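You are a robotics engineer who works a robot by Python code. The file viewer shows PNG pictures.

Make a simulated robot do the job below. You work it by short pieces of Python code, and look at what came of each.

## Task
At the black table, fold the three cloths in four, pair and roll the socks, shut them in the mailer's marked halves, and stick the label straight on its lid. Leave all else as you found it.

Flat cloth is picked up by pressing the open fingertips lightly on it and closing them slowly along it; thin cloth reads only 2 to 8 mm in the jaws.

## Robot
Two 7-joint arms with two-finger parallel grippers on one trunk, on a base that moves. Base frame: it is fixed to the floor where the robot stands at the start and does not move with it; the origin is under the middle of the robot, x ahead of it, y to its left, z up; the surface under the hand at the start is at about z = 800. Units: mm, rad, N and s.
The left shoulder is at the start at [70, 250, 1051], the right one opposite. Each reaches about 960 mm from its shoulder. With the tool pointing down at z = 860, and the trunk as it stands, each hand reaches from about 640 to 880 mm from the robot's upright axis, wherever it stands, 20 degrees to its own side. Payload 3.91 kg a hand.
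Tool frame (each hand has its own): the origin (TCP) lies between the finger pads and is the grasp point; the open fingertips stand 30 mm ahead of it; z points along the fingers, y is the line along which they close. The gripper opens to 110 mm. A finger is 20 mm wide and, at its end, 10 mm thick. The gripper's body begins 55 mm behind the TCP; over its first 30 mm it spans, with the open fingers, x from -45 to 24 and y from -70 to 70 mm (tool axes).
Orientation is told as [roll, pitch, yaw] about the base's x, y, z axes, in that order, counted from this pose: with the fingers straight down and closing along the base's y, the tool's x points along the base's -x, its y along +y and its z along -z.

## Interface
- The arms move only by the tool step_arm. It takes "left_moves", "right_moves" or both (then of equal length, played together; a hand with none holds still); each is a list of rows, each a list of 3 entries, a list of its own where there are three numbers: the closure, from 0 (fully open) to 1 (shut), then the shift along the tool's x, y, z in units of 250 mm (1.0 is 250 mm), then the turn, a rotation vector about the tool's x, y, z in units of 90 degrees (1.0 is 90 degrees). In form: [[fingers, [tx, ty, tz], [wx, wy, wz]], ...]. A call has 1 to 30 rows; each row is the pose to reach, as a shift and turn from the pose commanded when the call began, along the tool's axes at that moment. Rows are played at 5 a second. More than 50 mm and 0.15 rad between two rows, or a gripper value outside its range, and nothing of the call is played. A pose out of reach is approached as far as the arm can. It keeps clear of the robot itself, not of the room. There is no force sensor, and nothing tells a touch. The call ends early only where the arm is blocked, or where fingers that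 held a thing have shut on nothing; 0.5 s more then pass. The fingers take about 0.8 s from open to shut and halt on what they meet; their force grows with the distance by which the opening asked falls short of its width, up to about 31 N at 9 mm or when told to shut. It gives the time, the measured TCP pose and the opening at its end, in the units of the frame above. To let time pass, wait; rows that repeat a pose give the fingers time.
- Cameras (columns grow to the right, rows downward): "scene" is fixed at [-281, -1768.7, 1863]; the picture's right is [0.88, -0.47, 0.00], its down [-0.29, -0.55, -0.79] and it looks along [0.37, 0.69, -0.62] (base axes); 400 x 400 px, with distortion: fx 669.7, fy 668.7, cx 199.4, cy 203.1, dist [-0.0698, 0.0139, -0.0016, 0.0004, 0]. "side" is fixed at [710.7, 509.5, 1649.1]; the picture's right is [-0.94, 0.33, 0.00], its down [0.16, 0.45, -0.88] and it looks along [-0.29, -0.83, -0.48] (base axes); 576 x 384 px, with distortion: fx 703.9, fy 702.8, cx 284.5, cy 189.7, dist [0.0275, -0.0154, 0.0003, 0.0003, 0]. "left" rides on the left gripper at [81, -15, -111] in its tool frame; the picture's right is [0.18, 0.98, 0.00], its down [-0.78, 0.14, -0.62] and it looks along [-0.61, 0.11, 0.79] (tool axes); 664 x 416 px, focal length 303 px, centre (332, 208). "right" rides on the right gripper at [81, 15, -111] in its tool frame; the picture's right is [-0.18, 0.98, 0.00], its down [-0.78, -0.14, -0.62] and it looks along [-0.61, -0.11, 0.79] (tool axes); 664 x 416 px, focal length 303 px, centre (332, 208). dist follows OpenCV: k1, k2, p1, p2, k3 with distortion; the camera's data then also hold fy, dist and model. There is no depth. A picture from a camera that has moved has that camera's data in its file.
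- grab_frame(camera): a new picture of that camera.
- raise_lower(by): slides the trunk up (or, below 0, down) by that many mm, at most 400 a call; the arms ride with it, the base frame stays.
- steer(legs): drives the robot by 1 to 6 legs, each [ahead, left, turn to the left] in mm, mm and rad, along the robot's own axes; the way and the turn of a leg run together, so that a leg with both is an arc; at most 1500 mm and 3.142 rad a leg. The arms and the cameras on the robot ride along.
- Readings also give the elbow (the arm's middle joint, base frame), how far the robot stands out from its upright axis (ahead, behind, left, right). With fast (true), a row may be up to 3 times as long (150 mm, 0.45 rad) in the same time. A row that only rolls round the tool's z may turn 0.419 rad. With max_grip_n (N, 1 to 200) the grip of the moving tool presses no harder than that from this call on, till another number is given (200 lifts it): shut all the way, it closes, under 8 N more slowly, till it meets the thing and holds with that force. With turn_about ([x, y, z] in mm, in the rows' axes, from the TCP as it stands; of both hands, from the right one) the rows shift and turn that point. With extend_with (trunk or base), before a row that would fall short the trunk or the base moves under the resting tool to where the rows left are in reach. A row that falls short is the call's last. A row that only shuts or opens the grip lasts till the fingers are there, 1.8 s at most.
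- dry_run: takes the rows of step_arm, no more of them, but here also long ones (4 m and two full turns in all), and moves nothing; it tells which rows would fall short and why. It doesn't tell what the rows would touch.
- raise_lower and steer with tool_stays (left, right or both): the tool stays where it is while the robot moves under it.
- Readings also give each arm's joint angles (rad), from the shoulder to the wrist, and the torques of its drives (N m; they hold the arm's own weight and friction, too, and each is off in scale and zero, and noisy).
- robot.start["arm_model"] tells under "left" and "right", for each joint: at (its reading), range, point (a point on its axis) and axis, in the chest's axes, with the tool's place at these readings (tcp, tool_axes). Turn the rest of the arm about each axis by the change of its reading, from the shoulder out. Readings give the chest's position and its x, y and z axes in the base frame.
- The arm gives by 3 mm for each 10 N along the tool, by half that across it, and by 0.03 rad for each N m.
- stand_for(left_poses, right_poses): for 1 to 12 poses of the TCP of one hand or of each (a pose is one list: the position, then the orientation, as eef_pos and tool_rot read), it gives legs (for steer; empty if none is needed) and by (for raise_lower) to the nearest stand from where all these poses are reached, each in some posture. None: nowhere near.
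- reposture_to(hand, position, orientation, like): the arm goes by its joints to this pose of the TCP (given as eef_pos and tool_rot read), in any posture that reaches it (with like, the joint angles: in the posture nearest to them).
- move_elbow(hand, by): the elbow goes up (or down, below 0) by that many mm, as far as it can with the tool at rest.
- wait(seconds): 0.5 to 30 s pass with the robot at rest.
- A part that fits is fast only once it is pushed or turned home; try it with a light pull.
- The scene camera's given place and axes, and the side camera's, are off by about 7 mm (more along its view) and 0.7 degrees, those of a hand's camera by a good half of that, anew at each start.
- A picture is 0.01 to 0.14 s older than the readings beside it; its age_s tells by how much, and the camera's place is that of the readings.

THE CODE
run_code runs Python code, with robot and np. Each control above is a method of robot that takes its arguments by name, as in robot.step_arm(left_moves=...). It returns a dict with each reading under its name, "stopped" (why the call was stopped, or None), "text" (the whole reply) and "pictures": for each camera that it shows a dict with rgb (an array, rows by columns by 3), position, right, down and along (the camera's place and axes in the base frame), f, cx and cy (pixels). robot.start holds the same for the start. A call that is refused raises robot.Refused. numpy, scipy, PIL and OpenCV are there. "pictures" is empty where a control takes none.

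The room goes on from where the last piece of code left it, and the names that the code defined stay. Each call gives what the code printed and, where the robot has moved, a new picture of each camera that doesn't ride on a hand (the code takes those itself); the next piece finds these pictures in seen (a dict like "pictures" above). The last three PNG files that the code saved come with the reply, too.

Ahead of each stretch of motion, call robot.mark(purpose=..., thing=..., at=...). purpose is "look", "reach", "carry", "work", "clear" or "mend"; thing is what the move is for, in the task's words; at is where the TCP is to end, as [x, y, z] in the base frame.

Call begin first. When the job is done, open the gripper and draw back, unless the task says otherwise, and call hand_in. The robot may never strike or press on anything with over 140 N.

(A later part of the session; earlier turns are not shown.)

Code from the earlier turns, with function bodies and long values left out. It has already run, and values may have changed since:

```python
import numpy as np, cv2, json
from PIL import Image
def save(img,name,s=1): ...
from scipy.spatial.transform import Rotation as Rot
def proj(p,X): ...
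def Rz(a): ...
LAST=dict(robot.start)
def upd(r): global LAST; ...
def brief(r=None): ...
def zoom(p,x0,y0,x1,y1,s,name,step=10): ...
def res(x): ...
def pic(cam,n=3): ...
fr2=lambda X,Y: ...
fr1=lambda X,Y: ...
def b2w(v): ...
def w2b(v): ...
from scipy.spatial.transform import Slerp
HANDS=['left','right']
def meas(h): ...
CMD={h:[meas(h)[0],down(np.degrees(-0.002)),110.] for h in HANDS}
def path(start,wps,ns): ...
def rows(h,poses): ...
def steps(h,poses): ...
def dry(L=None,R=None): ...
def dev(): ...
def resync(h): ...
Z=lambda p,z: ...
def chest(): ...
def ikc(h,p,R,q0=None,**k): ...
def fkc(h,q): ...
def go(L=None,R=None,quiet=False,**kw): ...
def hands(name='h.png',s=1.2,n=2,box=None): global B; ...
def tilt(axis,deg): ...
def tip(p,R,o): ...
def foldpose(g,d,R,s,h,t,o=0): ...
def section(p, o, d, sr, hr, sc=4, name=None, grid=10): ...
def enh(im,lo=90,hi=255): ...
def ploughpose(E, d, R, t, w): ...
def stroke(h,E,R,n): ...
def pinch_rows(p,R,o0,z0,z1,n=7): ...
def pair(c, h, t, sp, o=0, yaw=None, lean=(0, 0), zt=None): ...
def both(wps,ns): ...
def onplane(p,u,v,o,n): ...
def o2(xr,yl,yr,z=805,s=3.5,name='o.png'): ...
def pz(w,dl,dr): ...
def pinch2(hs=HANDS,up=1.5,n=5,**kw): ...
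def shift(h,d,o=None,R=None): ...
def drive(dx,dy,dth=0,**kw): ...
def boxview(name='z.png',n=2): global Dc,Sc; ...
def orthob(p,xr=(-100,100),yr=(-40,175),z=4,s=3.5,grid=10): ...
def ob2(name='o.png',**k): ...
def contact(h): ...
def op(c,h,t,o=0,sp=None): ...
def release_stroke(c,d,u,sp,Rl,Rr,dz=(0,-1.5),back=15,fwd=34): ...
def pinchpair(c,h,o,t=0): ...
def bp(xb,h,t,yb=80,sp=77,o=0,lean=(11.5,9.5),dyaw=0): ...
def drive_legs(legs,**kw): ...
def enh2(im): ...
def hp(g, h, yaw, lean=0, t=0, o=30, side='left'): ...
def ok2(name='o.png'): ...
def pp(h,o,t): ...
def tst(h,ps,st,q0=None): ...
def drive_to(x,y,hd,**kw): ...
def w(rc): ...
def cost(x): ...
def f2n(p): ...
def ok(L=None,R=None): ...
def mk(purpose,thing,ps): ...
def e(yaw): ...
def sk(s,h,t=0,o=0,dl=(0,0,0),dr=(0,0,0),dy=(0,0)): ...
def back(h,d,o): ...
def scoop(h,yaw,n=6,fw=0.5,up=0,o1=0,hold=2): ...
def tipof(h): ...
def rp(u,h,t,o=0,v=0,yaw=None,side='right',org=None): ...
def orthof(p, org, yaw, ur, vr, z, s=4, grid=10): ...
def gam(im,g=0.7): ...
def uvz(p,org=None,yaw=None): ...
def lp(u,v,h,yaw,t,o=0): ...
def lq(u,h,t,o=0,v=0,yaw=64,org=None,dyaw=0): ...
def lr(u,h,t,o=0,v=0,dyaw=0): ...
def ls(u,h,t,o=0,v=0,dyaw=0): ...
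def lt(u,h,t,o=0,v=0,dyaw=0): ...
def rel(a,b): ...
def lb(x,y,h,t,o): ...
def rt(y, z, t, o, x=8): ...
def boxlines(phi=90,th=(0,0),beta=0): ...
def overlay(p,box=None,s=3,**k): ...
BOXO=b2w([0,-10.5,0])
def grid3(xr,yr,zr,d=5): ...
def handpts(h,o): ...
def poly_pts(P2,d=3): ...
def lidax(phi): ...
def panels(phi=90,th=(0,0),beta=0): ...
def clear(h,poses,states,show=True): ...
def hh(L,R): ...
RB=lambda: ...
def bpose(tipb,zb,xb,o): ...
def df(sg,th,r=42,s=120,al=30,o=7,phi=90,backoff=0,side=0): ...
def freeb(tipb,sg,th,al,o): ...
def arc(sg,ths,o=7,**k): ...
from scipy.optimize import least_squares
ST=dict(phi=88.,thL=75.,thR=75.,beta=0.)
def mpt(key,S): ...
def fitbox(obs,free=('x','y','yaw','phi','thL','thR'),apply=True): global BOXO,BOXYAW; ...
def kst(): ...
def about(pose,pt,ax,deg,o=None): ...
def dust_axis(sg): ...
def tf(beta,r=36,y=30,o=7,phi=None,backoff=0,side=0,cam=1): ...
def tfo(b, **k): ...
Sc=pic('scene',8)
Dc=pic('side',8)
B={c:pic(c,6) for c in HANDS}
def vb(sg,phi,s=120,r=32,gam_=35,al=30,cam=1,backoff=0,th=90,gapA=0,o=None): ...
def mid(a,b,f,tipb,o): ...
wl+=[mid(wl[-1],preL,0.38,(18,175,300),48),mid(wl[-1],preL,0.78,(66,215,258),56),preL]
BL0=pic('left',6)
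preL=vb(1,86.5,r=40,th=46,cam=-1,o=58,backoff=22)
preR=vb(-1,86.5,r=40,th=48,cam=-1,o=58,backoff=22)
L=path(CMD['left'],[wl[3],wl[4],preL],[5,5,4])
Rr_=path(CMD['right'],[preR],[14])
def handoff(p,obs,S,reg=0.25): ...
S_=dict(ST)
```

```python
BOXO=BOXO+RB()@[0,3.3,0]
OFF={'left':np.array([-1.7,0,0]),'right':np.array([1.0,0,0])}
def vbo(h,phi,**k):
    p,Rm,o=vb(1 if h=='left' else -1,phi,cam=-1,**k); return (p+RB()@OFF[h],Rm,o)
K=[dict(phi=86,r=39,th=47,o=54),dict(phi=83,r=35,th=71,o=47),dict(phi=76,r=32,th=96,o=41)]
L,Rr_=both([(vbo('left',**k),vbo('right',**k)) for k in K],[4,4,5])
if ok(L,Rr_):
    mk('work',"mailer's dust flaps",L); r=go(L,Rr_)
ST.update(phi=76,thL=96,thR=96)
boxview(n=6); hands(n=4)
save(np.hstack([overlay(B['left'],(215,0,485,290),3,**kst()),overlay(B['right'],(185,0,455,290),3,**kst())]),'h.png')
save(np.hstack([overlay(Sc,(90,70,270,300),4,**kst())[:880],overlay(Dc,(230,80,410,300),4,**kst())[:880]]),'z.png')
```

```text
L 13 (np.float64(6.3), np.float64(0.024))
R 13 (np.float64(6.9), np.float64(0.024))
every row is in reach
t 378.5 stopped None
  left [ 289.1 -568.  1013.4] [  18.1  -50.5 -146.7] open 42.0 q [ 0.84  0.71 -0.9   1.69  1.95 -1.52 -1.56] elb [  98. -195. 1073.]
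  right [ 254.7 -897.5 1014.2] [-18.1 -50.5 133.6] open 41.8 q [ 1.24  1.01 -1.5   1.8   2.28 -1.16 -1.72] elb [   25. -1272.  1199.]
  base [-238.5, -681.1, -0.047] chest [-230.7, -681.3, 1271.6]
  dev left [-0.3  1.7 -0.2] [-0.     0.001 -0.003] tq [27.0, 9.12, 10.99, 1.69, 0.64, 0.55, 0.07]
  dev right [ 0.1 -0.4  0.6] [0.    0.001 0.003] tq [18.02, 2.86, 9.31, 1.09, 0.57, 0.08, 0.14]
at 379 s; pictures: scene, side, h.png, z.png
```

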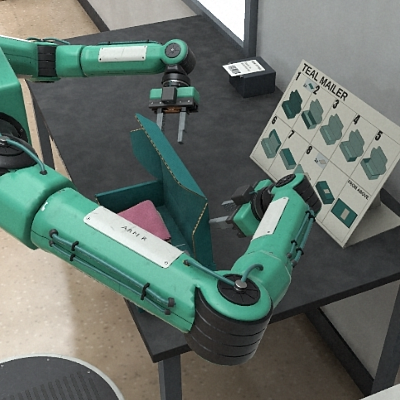

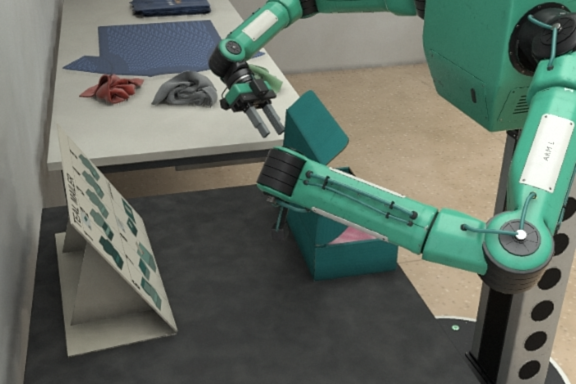

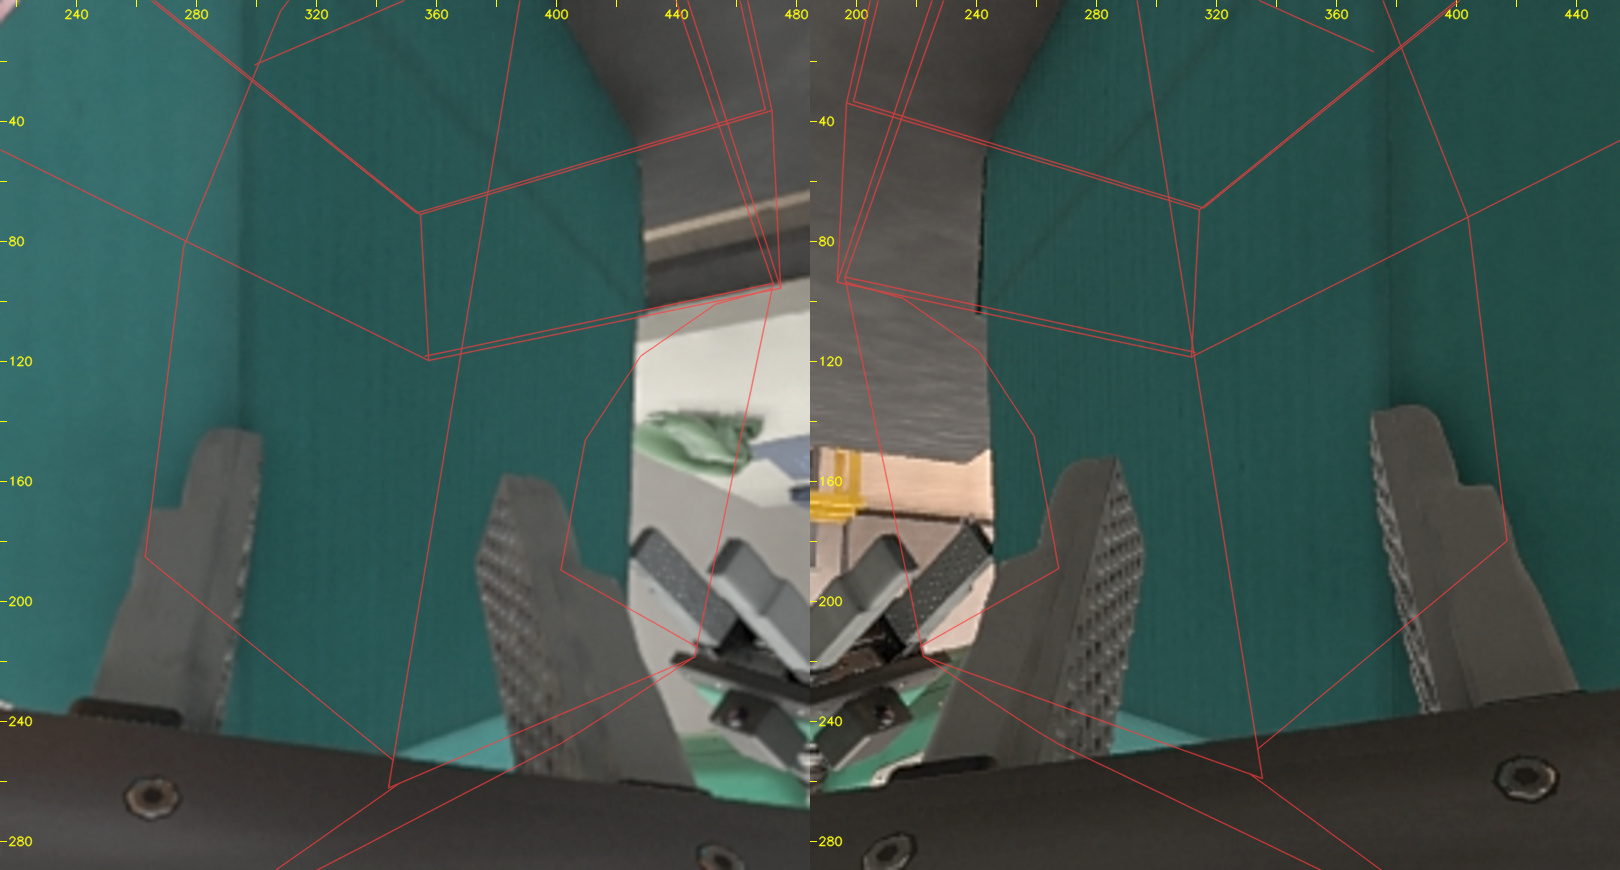

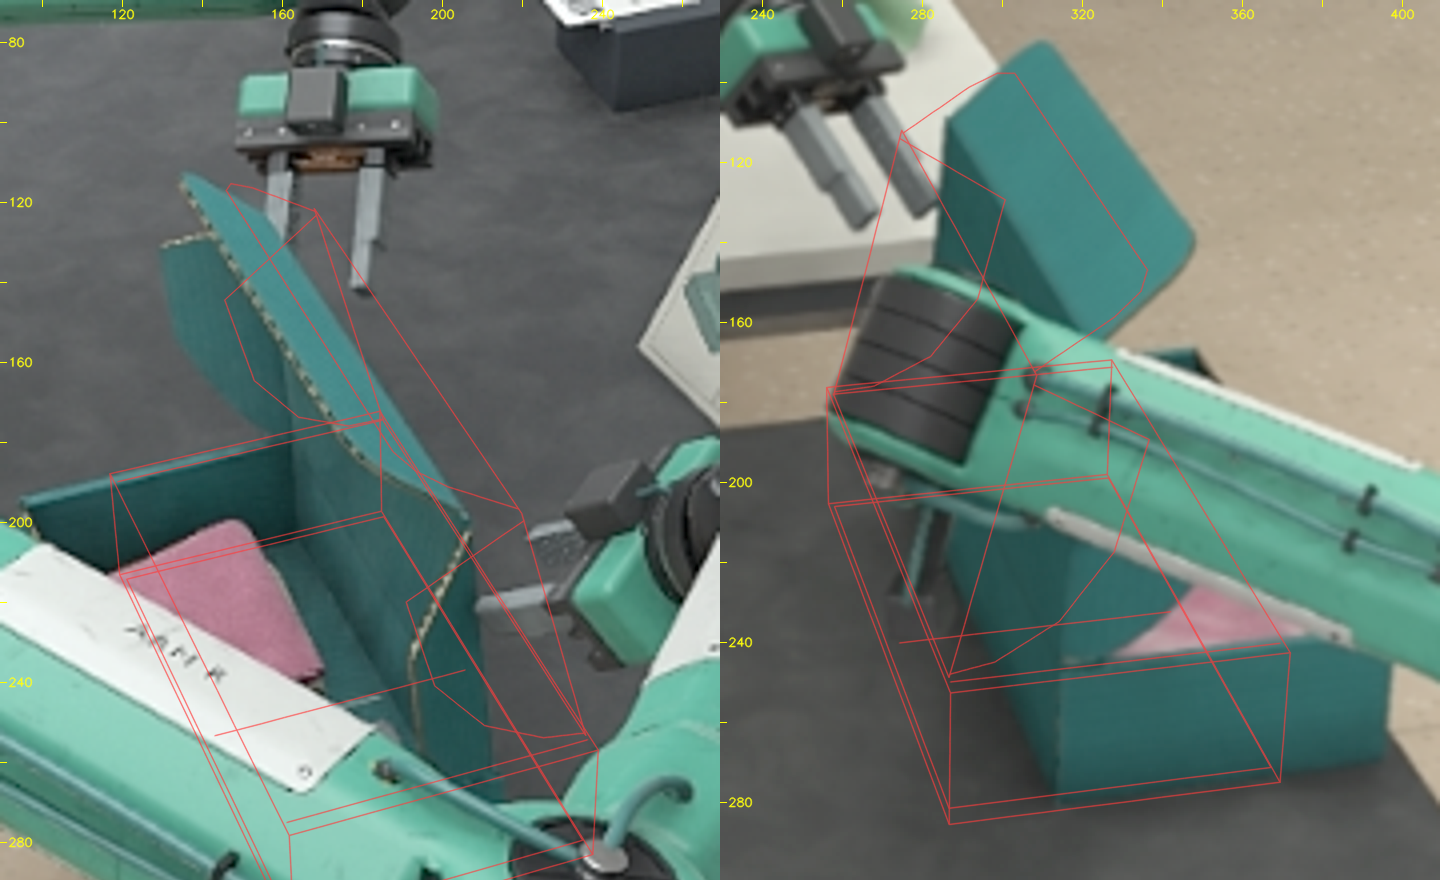

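```python
ST.update(phi=86,thL=48,thR=48,beta=43)
BOXO_before=BOXO.copy()
obs=[(Sc,('b',-87,165,79),94.7,194.2),(Sc,('d',1,139,68),130,131),(Sc,('l',168,-149),206.5,198.5),(Sc,('d',-1,139,68),193.2,231),(Sc,('t',70,130),135.5,114),
(Dc,('b',87,165,0),314.2,281),(Dc,('b',-87,165,0),396.2,269.6),(Dc,('b',87,165,79),314.7,246.4),(Dc,('l',168,-149),286.7,109),(Dc,('b',-87,-165,79),349,167)]
fitbox(obs)
hands(n=4)
save(np.hstack([overlay(B[c],None,1.2,**kst()) for c in HANDS]),'h.png')
save(np.hstack([overlay(Sc,(70,70,250,300),4,**kst())[:880],overlay(Dc,(250,80,430,300),4,**kst())[:880]]),'z.png')
for h in HANDS: clear(h,[tuple(CMD[h])],kst())
```

```text
{'phi': 86.0, 'thL': 53.0, 'thR': 48.7, 'beta': 43.0, 'x': 163.0, 'y': -724.3, 'yaw': -6.1} shift [-56.1  -3.4   0. ]
[[-1.0, 0.2], [-0.5, -0.3], [0.8, 0.7], [-0.4, 3.5], [2.5, 0.6], [0.1, 0.6], [-1.8, 2.0], [1.2, 4.4], [0.6, 1.0], [-0.5, -1.0]]
left {('fing', 'lid'): (2.0, 0), ('fing', 'dustL'): (1.5, 0), ('fing', 'tuck'): (43.3, 0), ('body', 'lid'): (57.4, 0), ('body', 'dustL'): (60.0, 0)}
right {('fing', 'lid'): (1.2, 0), ('fing', 'dustR'): (0.5, 0), ('fing', 'tuck'): (40.6, 0), ('body', 'lid'): (53.2, 0), ('body', 'dustR'): (55.9, 0), ('body', 'tuck'): (56.1, 0)}
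at 379 s; pictures: h.png, z.png
```

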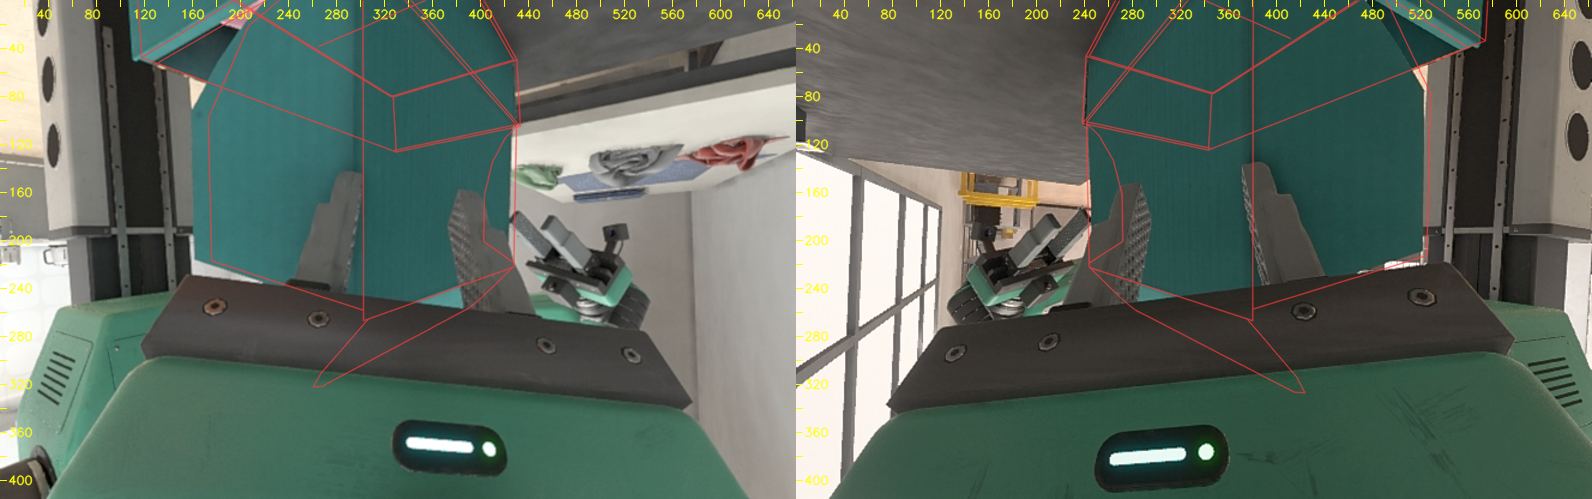

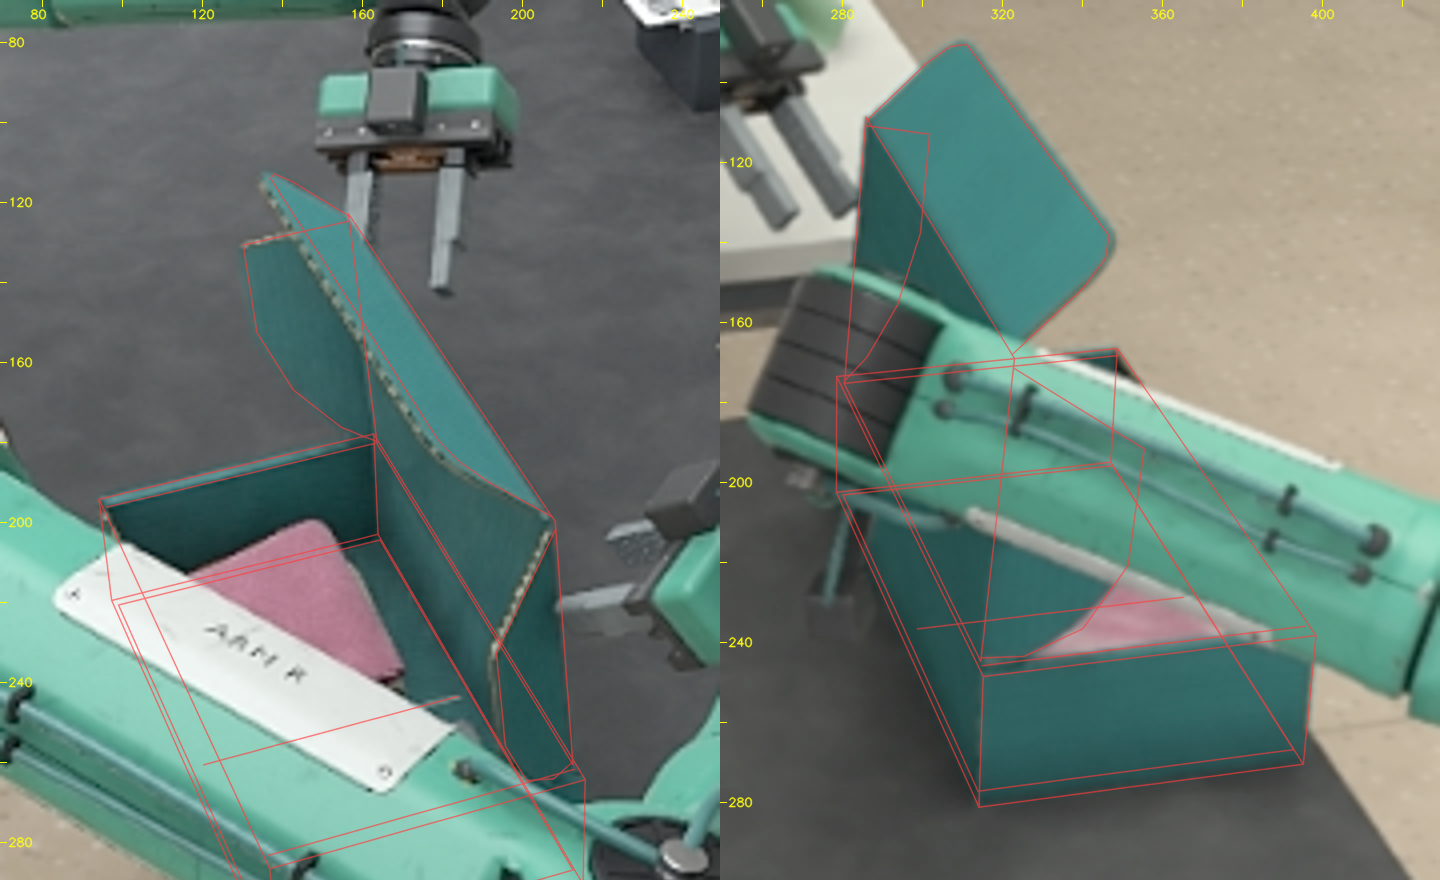

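```python
BOXO=BOXO+RB()@[0,2.5,0]; ST.update(thL=47,thR=48)
print(BOXO)
def dfc(sg,th,phi,r=54,s=124,al=30,o=7,backoff=0,side=0,cam=1,dx=0):
    p,Rm,o=df(sg,th,r=r,s=s,al=al,o=o,phi=phi,backoff=backoff,side=side)
    if cam<0: Rm=Rm@np.diag([-1,-1,1.])
    return (p+RB()@[dx,0,0],Rm,o)
seq=[(48,86,0),(92,86,55),(92,65,55),(92,45,55),(92,40,55)]
for al,cam,r_,s_ in ((30,1,54,124),(25,1,56,126),(15,-1,56,122)):
    print('=== al',al,'cam',cam)
    for h,sg in (('left',1),('right',-1)):
        clear(h,[dfc(sg,th,ph,r=r_,s=s_,al=al,cam=cam,o=30) for th,ph,dx in seq],[dict(phi=ph,th=(th,th),beta=43) for th,ph,dx in seq])
        for bx,cz in ((-238.5,1271),(-340,1271),(-340,1180)):
            ps=[dfc(sg,th,ph,r=r_,s=s_,al=al,cam=cam,dx=dx) for th,ph,dx in seq]
            print('  ',bx,cz,[(float(a),float(b),c) for a,b,c,_ in tst(h,ps,(bx,-681+(bx+238.5)*-0.047,-2.7,cz))])
```

```text
[ 163.23341391 -721.83765671  802.        ]
=== al 30 cam 1
left {('fing', 'lid'): (44.5, 4), ('fing', 'dustL'): (15.0, 0), ('fing', 'tuck'): (41.0, 4), ('body', 'tuck'): (7.5, 4), ('fing', 'tray'): (29.1, 4), ('body', 'table'): (33.1, 4), ('body', 'tray'): (55.7, 4)}
   -238.5 1271 [(0.0, 0.07, 4), (0.0, 0.15, 4), (0.0, 0.03, 4), (0.0, 0.17, 4), (0.0, 0.23, 4)]
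   -340 1271 [(0.0, 0.36, 4), (0.0, 0.43, 4), (0.0, 0.26, 4), (0.0, 0.33, 4), (0.0, 0.38, 4)]
   -340 1180 [(0.0, 0.33, 4), (0.0, 0.41, 4), (0.0, 0.16, 4), (0.0, 0.15, 4), (0.0, 0.19, 4)]
right {('fing', 'lid'): (44.5, 4), ('fing', 'dustR'): (15.0, 0), ('fing', 'tuck'): (41.0, 4), ('body', 'tuck'): (7.5, 4), ('fing', 'tray'): (29.1, 4), ('body', 'table'): (33.1, 4), ('body', 'tray'): (55.7, 4)}
   -238.5 1271 [(6.6, 0.0, 4), (0.0, 0.08, 4), (19.6, 0.0, 4), (0.0, 0.13, 4), (0.0, 0.2, 4)]
   -340 1271 [(0.0, 0.27, 4), (0.0, 0.35, 4), (0.0, 0.19, 4), (0.0, 0.28, 4), (0.0, 0.34, 4)]
   -340 1180 [(0.0, 0.24, 4), (0.0, 0.32, 4), (0.0, 0.09, 4), (0.0, 0.1, 4), (0.0, 0.14, 4)]
=== al 25 cam 1
left {('fing', 'lid'): (46.1, 4), ('fing', 'dustL'): (15.0, 0), ('fing', 'tuck'): (34.8, 1), ('body', 'tuck'): (3.1, 1), ('fing', 'tray'): (29.1, 4), ('body', 'table'): (45.3, 4)}
   -238.5 1271 [(0.0, 0.09, 4), (0.0, 0.18, 4), (0.0, 0.03, 4), (0.0, 0.13, 4), (0.0, 0.19, 4)]
   -340 1271 [(0.0, 0.38, 4), (0.0, 0.47, 4), (0.0, 0.26, 4), (0.0, 0.29, 4), (0.0, 0.34, 4)]
   -340 1180 [(0.0, 0.36, 4), (0.0, 0.45, 4), (0.0, 0.17, 4), (0.0, 0.13, 4), (0.0, 0.16, 4)]
right {('fing', 'lid'): (46.1, 4), ('fing', 'dustR'): (15.0, 0), ('fing', 'tuck'): (34.8, 1), ('body', 'tuck'): (3.1, 1), ('fing', 'tray'): (29.1, 4), ('body', 'table'): (45.3, 4)}
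   -238.5 1271 [(0.0, 0.01, 4), (0.0, 0.1, 4), (27.3, 0.0, 4), (0.0, 0.09, 4), (0.0, 0.15, 4)]
   -340 1271 [(0.0, 0.29, 4), (0.0, 0.39, 4), (0.0, 0.19, 4), (0.0, 0.25, 4), (0.0, 0.3, 4)]
   -340 1180 [(0.0, 0.27, 4), (0.0, 0.37, 4), (0.0, 0.1, 4), (0.0, 0.07, 4), (0.0, 0.11, 4)]
=== al 15 cam -1
left {('fing', 'lid'): (45.4, 1), ('fing', 'dustL'): (15.0, 0), ('fing', 'tuck'): (22.1, 1), ('body', 'tuck'): (7.0, 4), ('fing', 'tray'): (27.1, 4)}
   -238.5 1271 [(0.0, 0.16, 4), (0.0, 0.27, 4), (0.0, 0.06, 4), (0.0, 0.08, 4), (0.0, 0.13, 4)]
   -340 1271 [(0.0, 0.31, 7), (0.0, 0.57, 4), (0.0, 0.31, 4), (0.0, 0.27, 4), (0.0, 0.3, 4)]
   -340 1180 [(0.0, 0.28, 7), (0.0, 0.56, 4), (0.0, 0.24, 4), (0.0, 0.13, 4), (0.0, 0.14, 4)]
right {('fing', 'lid'): (45.5, 4), ('fing', 'dustR'): (15.0, 0), ('fing', 'tuck'): (22.1, 1), ('body', 'tuck'): (7.0, 4), ('fing', 'tray'): (27.1, 4)}
   -238.5 1271 [(0.0, 0.07, 4), (0.0, 0.19, 4), (10.2, 0.0, 4), (0.0, 0.04, 4), (0.0, 0.09, 4)]
   -340 1271 [(0.0, 0.37, 4), (0.0, 0.49, 4), (0.0, 0.24, 4), (0.0, 0.22, 4), (0.0, 0.25, 4)]
   -340 1180 [(0.0, 0.35, 7), (0.0, 0.47, 4), (0.0, 0.17, 4), (0.0, 0.07, 4), (0.0, 0.08, 4)]
at 379 s; pictures: none, as the robot has not moved
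```

```python
print({k:v for k,v in robot.start.items() if k not in ('pictures','arm_model','text')})
print({k:v for k,v in LAST.items() if k not in ('pictures','arm_model','text')})
save(np.hstack([np.array(Image.fromarray(Sc['rgb']).resize((768,768))),np.array(Image.fromarray(Dc['rgb']).resize((1152,768)))]),'z.png')
```

```text
{'stopped': None, 'time': 0.0, 'left_eef_pos': [572.2, -91.0, 945.6], 'left_tool_rot': [-0.003, -0.003, 0.007], 'left_opening': 110.0, 'left_joint angles': [1.676, 0.089, -1.48, 1.429, 1.655, -1.677, 1.354], 'left_joint torques': [35.66, 4.14, 12.6, -2.3, 0.0, 0.22, 0.13], 'left_elbow': [468.0, 265.9, 1093.9], 'right_eef_pos': [351.8, -462.4, 1022.2], 'right_tool_rot': [-0.003, -0.007, -0.003], 'right_opening': 110.0, 'right_joint angles': [0.445, 2.086, -0.239, 2.206, 2.082, -1.487, 0.442], 'right_joint torques': [4.51, 15.05, 7.29, -5.08, -0.1, 0.0, 0.17], 'right_elbow': [4.9, -600.9, 1232.9], 'trunk travel left (down, up)': [-486.0, 454.0], 'robot x, y, heading': [1.3, 0.3, -0.001], 'stands out': [620.0, 290.0, 330.0, 690.0], 'chest position': [3.2, -1.9, 1050.4], 'chest axes': [[1.0, 0.0001, -0.003], [-0.0001, 1.0, 0.0019], [0.003, -0.0019, 1.0]]}
{'stopped': None, 'time': 378.5, 'left_eef_pos': [289.1, -568.0, 1013.4], 'left_tool_rot': [0.316, -0.881, -2.56], 'left_opening': 42.0, 'left_joint angles': [0.841, 0.714, -0.897, 1.688, 1.95, -1.525, -1.56], 'left_joint torques': [27.0, 9.12, 10.99, 1.69, 0.64, 0.55, 0.07], 'left_elbow': [97.9, -195.0, 1073.0], 'right_eef_pos': [254.7, -897.5, 1014.2], 'right_tool_rot': [-0.316, -0.881, 2.332], 'right_opening': 41.8, 'right_joint angles': [1.239, 1.014, -1.504, 1.796, 2.283, -1.157, -1.724], 'right_joint torques': [18.02, 2.86, 9.31, 1.09, 0.57, 0.08, 0.14], 'right_elbow': [24.9, -1272.1, 1199.3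], 'trunk travel left (down, up)': [-706.0, 234.0], 'robot x, y, heading': [-238.5, -681.1, -0.047], 'stands out': [660.0, 290.0, 590.0, 660.0], 'chest position': [-230.7, -681.3, 1271.6], 'chest axes': [[0.999, -0.0453, -0.0035], [0.0453, 0.999, 0.0004], [0.0035, -0.0006, 1.0]], "left joints allow a turn about the tool's z of": [1.396, -5.061], "right joints allow a turn about the tool's z of": [5.061, -1.396], 'stopped in row 13 (left hand)': 'the held thing left the tool; the commanded pose is now the measured one'}
at 379 s; pictures: z.png
```

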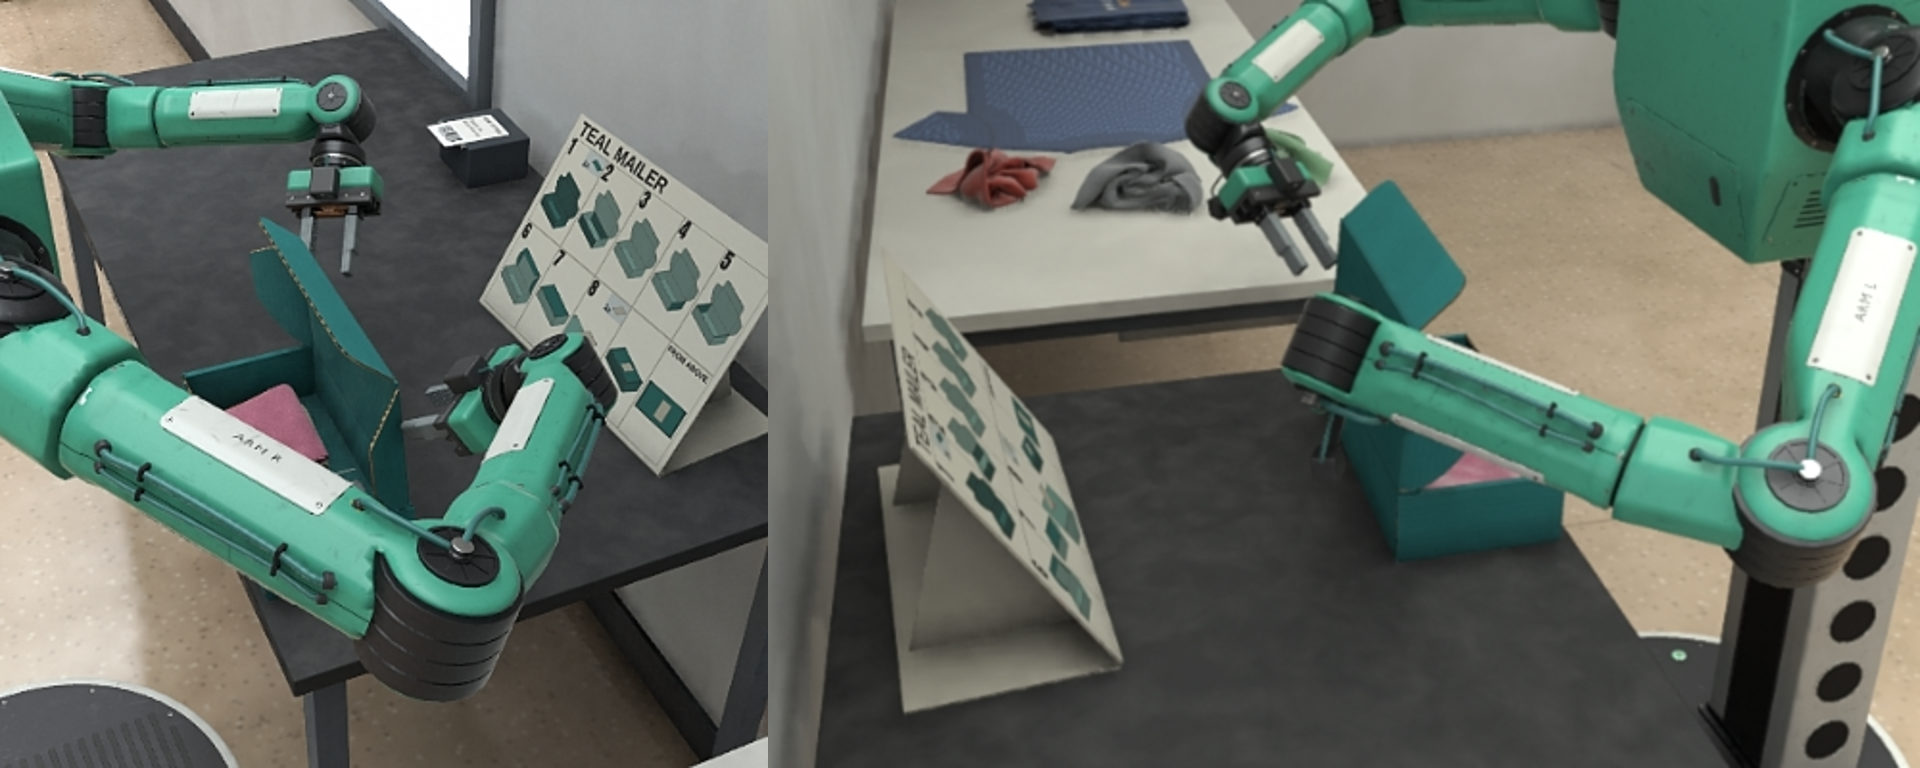

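```python
DB=155; dv=Rz(np.degrees(LAST['robot x, y, heading'][2]))@[DB,0,0]
PRE={h:dfc(sg,47.5,86,o=36,backoff=75) for h,sg in (('left',1),('right',-1))}
W={}
for h in HANDS:
    end=(PRE[h][0]+dv,PRE[h][1],36); b0=back(h,32,41)
    w1=(b0[0]+RB()@[8,0,6],Slerp([0,1],Rot.from_matrix([b0[1],end[1]]))(0.15).as_matrix(),41)
    W[h]=path(CMD[h],[w1,end],[4,10])
    print(w2b(tipof(h)),w2b(end[0]+30*end[1][:,2]))
    clear(h,W[h][1:],kst()); clear(h,[(end[0]-dv*f,end[1],36) for f in np.linspace(0,1.15,12)],kst())
ok(W['left'],W['right'])
```

```text
[ 98.4 143.4 193.5] [158.  223.9 263.8]
left {('fing', 'lid'): (13.7, 0), ('fing', 'dustL'): (13.4, 0), ('fing', 'tuck'): (39.5, 3)}
left {('fing', 'lid'): (45.2, 5), ('fing', 'dustL'): (38.2, 6), ('fing', 'tuck'): (42.7, 6)}
[  98.7 -143.2  193.5] [ 158.  -205.7  263.8]
right {('fing', 'lid'): (13.9, 0), ('fing', 'dustR'): (13.6, 0), ('fing', 'tuck'): (38.6, 3)}
right {('fing', 'lid'): (37.2, 4), ('fing', 'dustR'): (34.8, 5), ('fing', 'tuck'): (36.0, 6), ('body', 'tuck'): (59.8, 3)}
L 14 (np.float64(10.7), np.float64(0.131))
R 14 (np.float64(10.9), np.float64(0.129))
every row is in reach
at 379 s; pictures: scene, side
```

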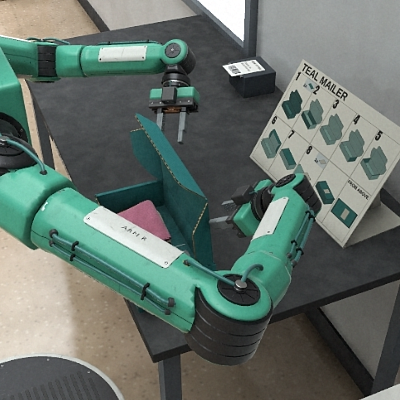

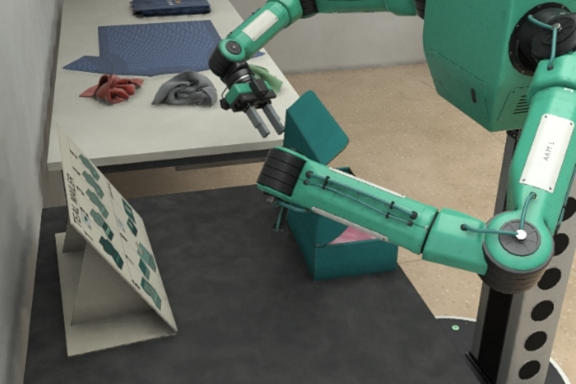

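```python
robot.mark(purpose='mend',thing="mailer's dust flaps",at=[round(float(v),1) for v in PRE['left'][0]])
r=go(W['left'],W['right'],quiet=True)
r=upd(robot.steer(legs=[[-DB,0,0]]))
if r['stopped']: print(r['text'])
for h in HANDS: resync(h); print(w2b(tipof(h)),w2b(PRE[h][0]+30*PRE[h][1][:,2]))
brief()
boxview(n=6); hands(n=4)
save(np.hstack([overlay(B[c],None,1.2,**kst()) for c in HANDS]),'h.png')
save(np.hstack([overlay(Sc,(70,70,250,300),4,**kst())[:880],overlay(Dc,(250,80,430,300),4,**kst())[:880]]),'z.png')
```

```text
[  7.5 215.4 262.2] [  3.2 214.8 263.8]
[   7.9 -213.4  264.1] [   3.2 -214.8  263.8]
t 384.5 stopped None
  left [ 181.7 -497.1 1089.4] [  3.3 -32.8 -50. ] open 35.9 q [ 0.99  0.95 -0.92  2.13  1.19 -1.32  0.22] elb [ -80. -120. 1147.]
  right [ 134.7 -943.6 1091.2] [ -3.3 -33.1  38.2] open 35.9 q [ 1.59  1.19 -1.65  2.23  1.26 -1.    0.44] elb [ -176. -1297.  1273.]
  base [-390.3, -671.9, -0.048] chest [-381.7, -674.1, 1271.3]
at 384 s; pictures: scene, side, h.png, z.png
```

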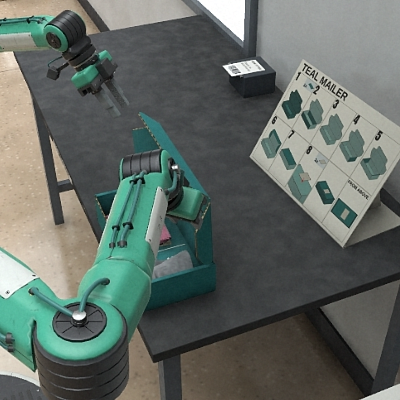

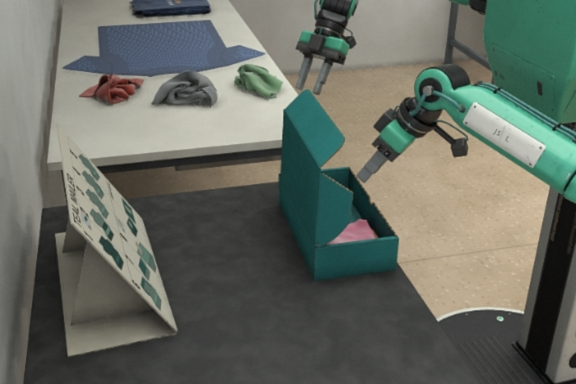

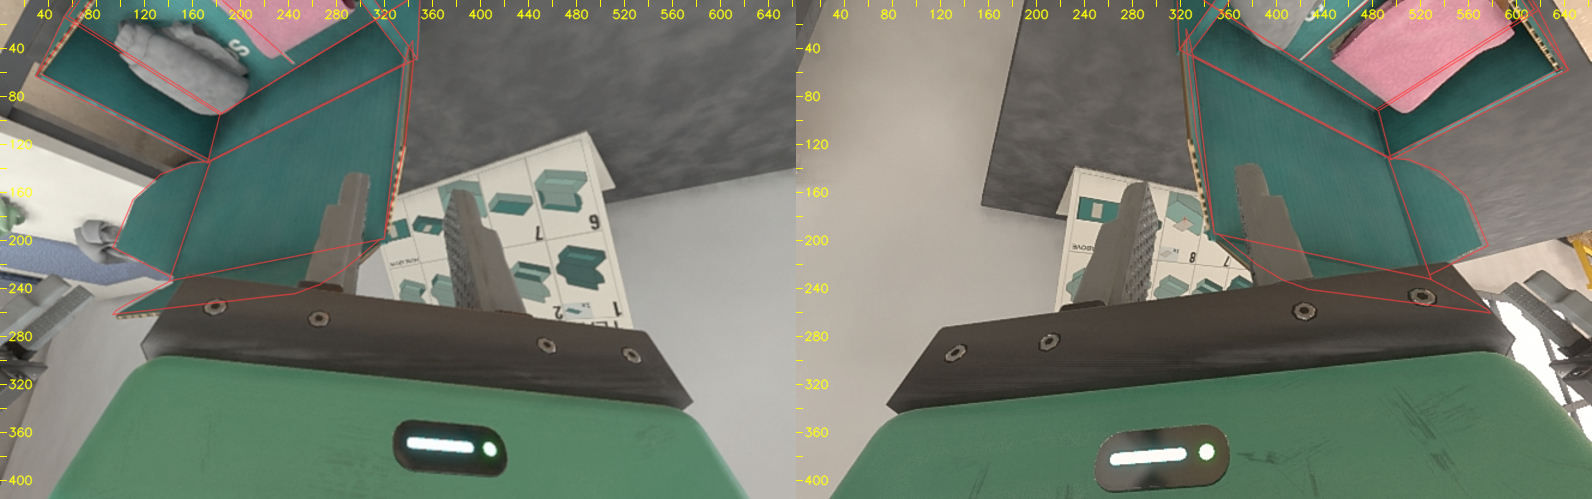

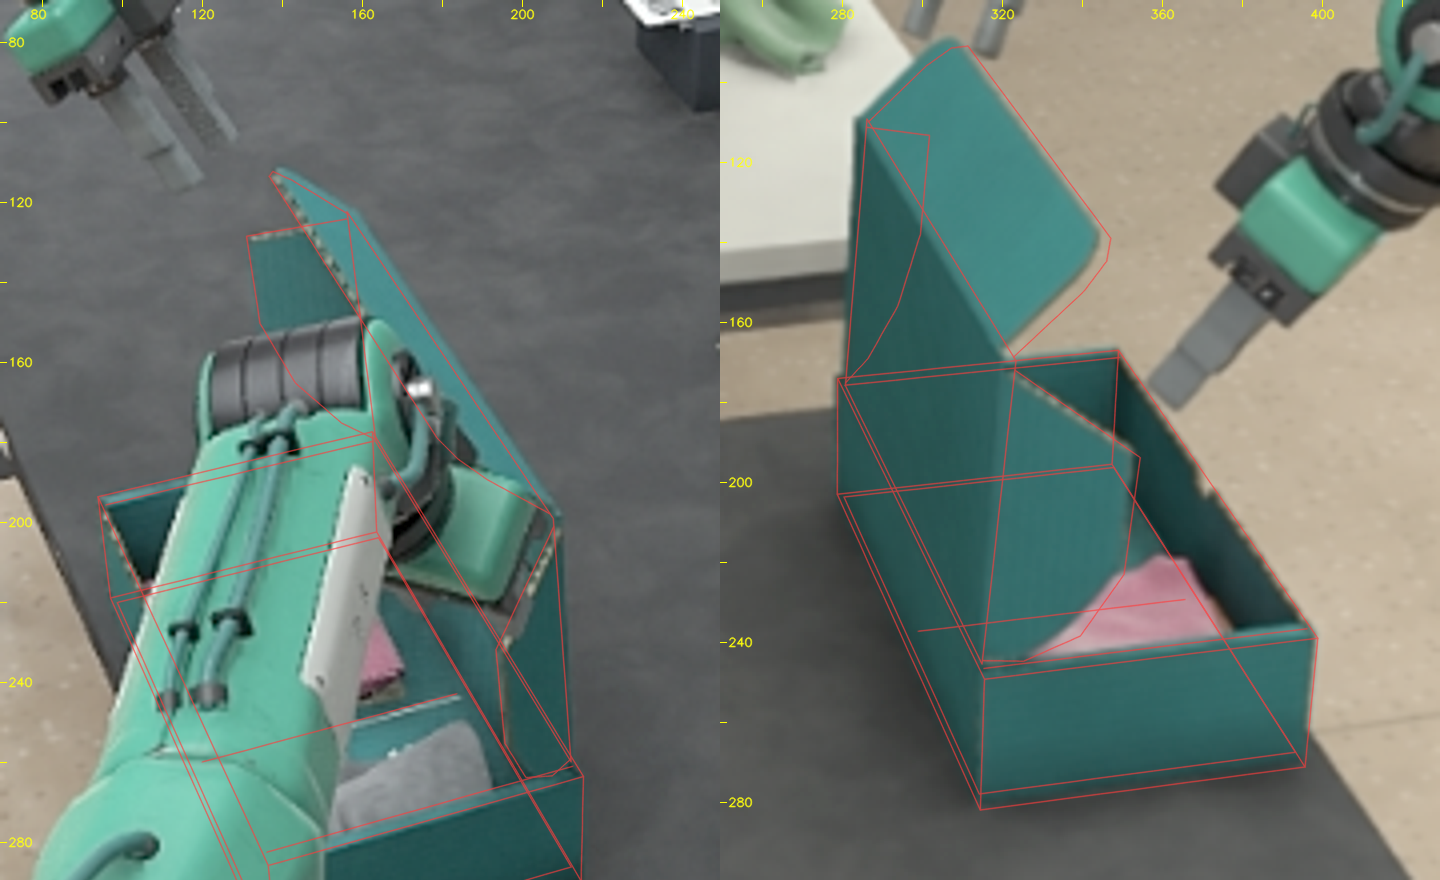

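```python
ST['phi']=87.2
save(np.hstack([overlay(B['left'],(270,20,410,270),3.6,**kst()),overlay(B['right'],(265,20,405,270),3.6,**kst())]),'h.png')
for h,sg in (('left',1),('right',-1)):
    print(h,[np.round(proj(B[h],b2w(mpt(k,ST))),1).tolist() for k in (('d',sg,139,68),('d',sg,163,0),('d',sg,76,68))])
```

```text
left [[338.3, 121.8], [321.8, 194.1], [344.2, 52.0]]
right [[331.6, 112.5], [345.8, 189.6], [324.9, 41.3]]
at 384 s; pictures: h.png
```

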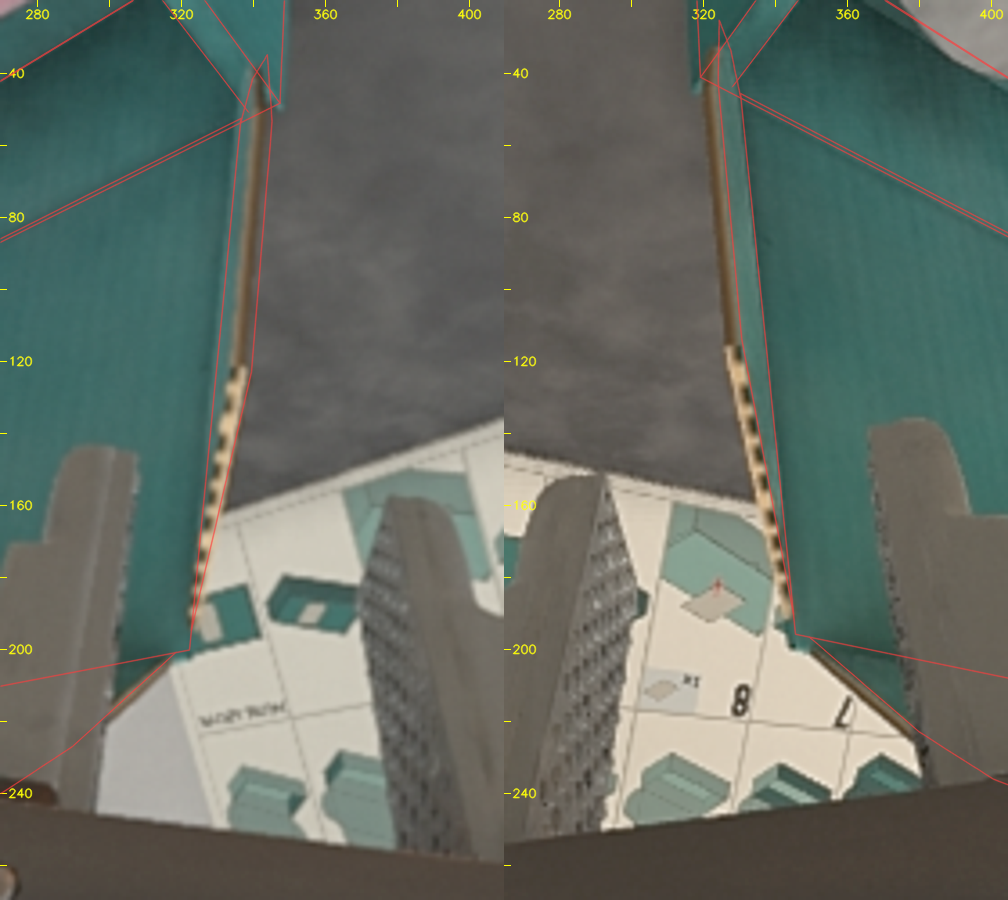

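```python
ST.update(thL=49.5,thR=48.2)
OFF['left']=handoff(B['left'],[(('d',1,139,68),335.5,121.5),(('d',1,163,0),323.5,194),(('d',1,76,68),341.5,52)],ST)
OFF['right']=handoff(B['right'],[(('d',-1,139,68),328.3,116),(('d',-1,163,0),342.5,192),(('d',-1,76,68),322,45)],ST)
SG={'left':1,'right':-1}
def dfo(h,th,phi,**k):
    p,Rm,o=dfc(SG[h],th,phi,**k); return (p+RB()@OFF[h],Rm,o)
TH0={'left':49.5,'right':48.2}
W={h:path(CMD[h],[dfo(h,TH0[h],87.2,r=53,s=123,o=32,backoff=34),dfo(h,TH0[h],87.2,r=53,s=123,o=16)],[3,4]) for h in HANDS}
for h in HANDS:
    W[h]+=[(W[h][-1][0],W[h][-1][1],0)]; clear(h,W[h][:-1],kst())
if ok(W['left'],W['right']):
    mk('reach',"mailer's dust flaps",W['left']); r=go(W['left'],W['right'])
boxview(n=4); hands(n=4)
save(np.hstack([overlay(B[c],None,1.2,**kst()) for c in HANDS]),'h.png')
save(np.hstack([overlay(Sc,(70,70,250,300),4,**kst())[:880],overlay(Dc,(250,80,430,300),4,**kst())[:880]]),'z.png')
```

```text
[ 1.4  0.4 -0.4] [ 0.  -0.  -0.3  0.1  0.2 -0.1  0.4  0.1 -0.1]
[ 2.9 -1.1  1.2] [-0.   0.   0.3 -0.  -0.1 -0.1  0.7 -0.3  0.3]
left {('fing', 'dustL'): (6.8, 6), ('fing', 'tuck'): (55.1, 5), ('body', 'tuck'): (30.6, 6), ('fing', 'lid'): (44.1, 6)}
right {('fing', 'dustR'): (5.2, 6), ('fing', 'tuck'): (54.2, 4), ('body', 'tuck'): (31.0, 6), ('fing', 'lid'): (43.1, 6)}
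L 8 (np.float64(15.2), np.float64(0.012))
R 8 (np.float64(15.1), np.float64(0.009))
every row is in reach
t 386.7 stopped None
  left [ 210.  -528.5 1028. ] [  2.2 -32.1 -47.8] open 1.9 q [ 0.93  0.84 -0.99  2.01  1.05 -1.26  0.24] elb [ -61. -152. 1113.]
  right [ 170.  -922.5 1030.2] [ -2.4 -32.   37. ] open 1.9 q [ 1.48  1.06 -1.68  2.1   1.14 -0.93  0.49] elb [ -131. -1275.  1249.]
  base [-390.2, -671.9, -0.048] chest [-381.6, -674.2, 1271.3]
  dev left [-0.1 -0.4  0.1] [ 0.001 -0.001 -0.001] tq [26.22, 11.03, 11.93, 1.28, 0.0, 0.67, 0.1]
  dev right [-0.8  0.6  0.6] [-0.003 -0.     0.   ] tq [16.99, 0.68, 8.93, -0.13, -0.28, 0.37, 0.12]
at 387 s; pictures: scene, side, h.png, z.png
```

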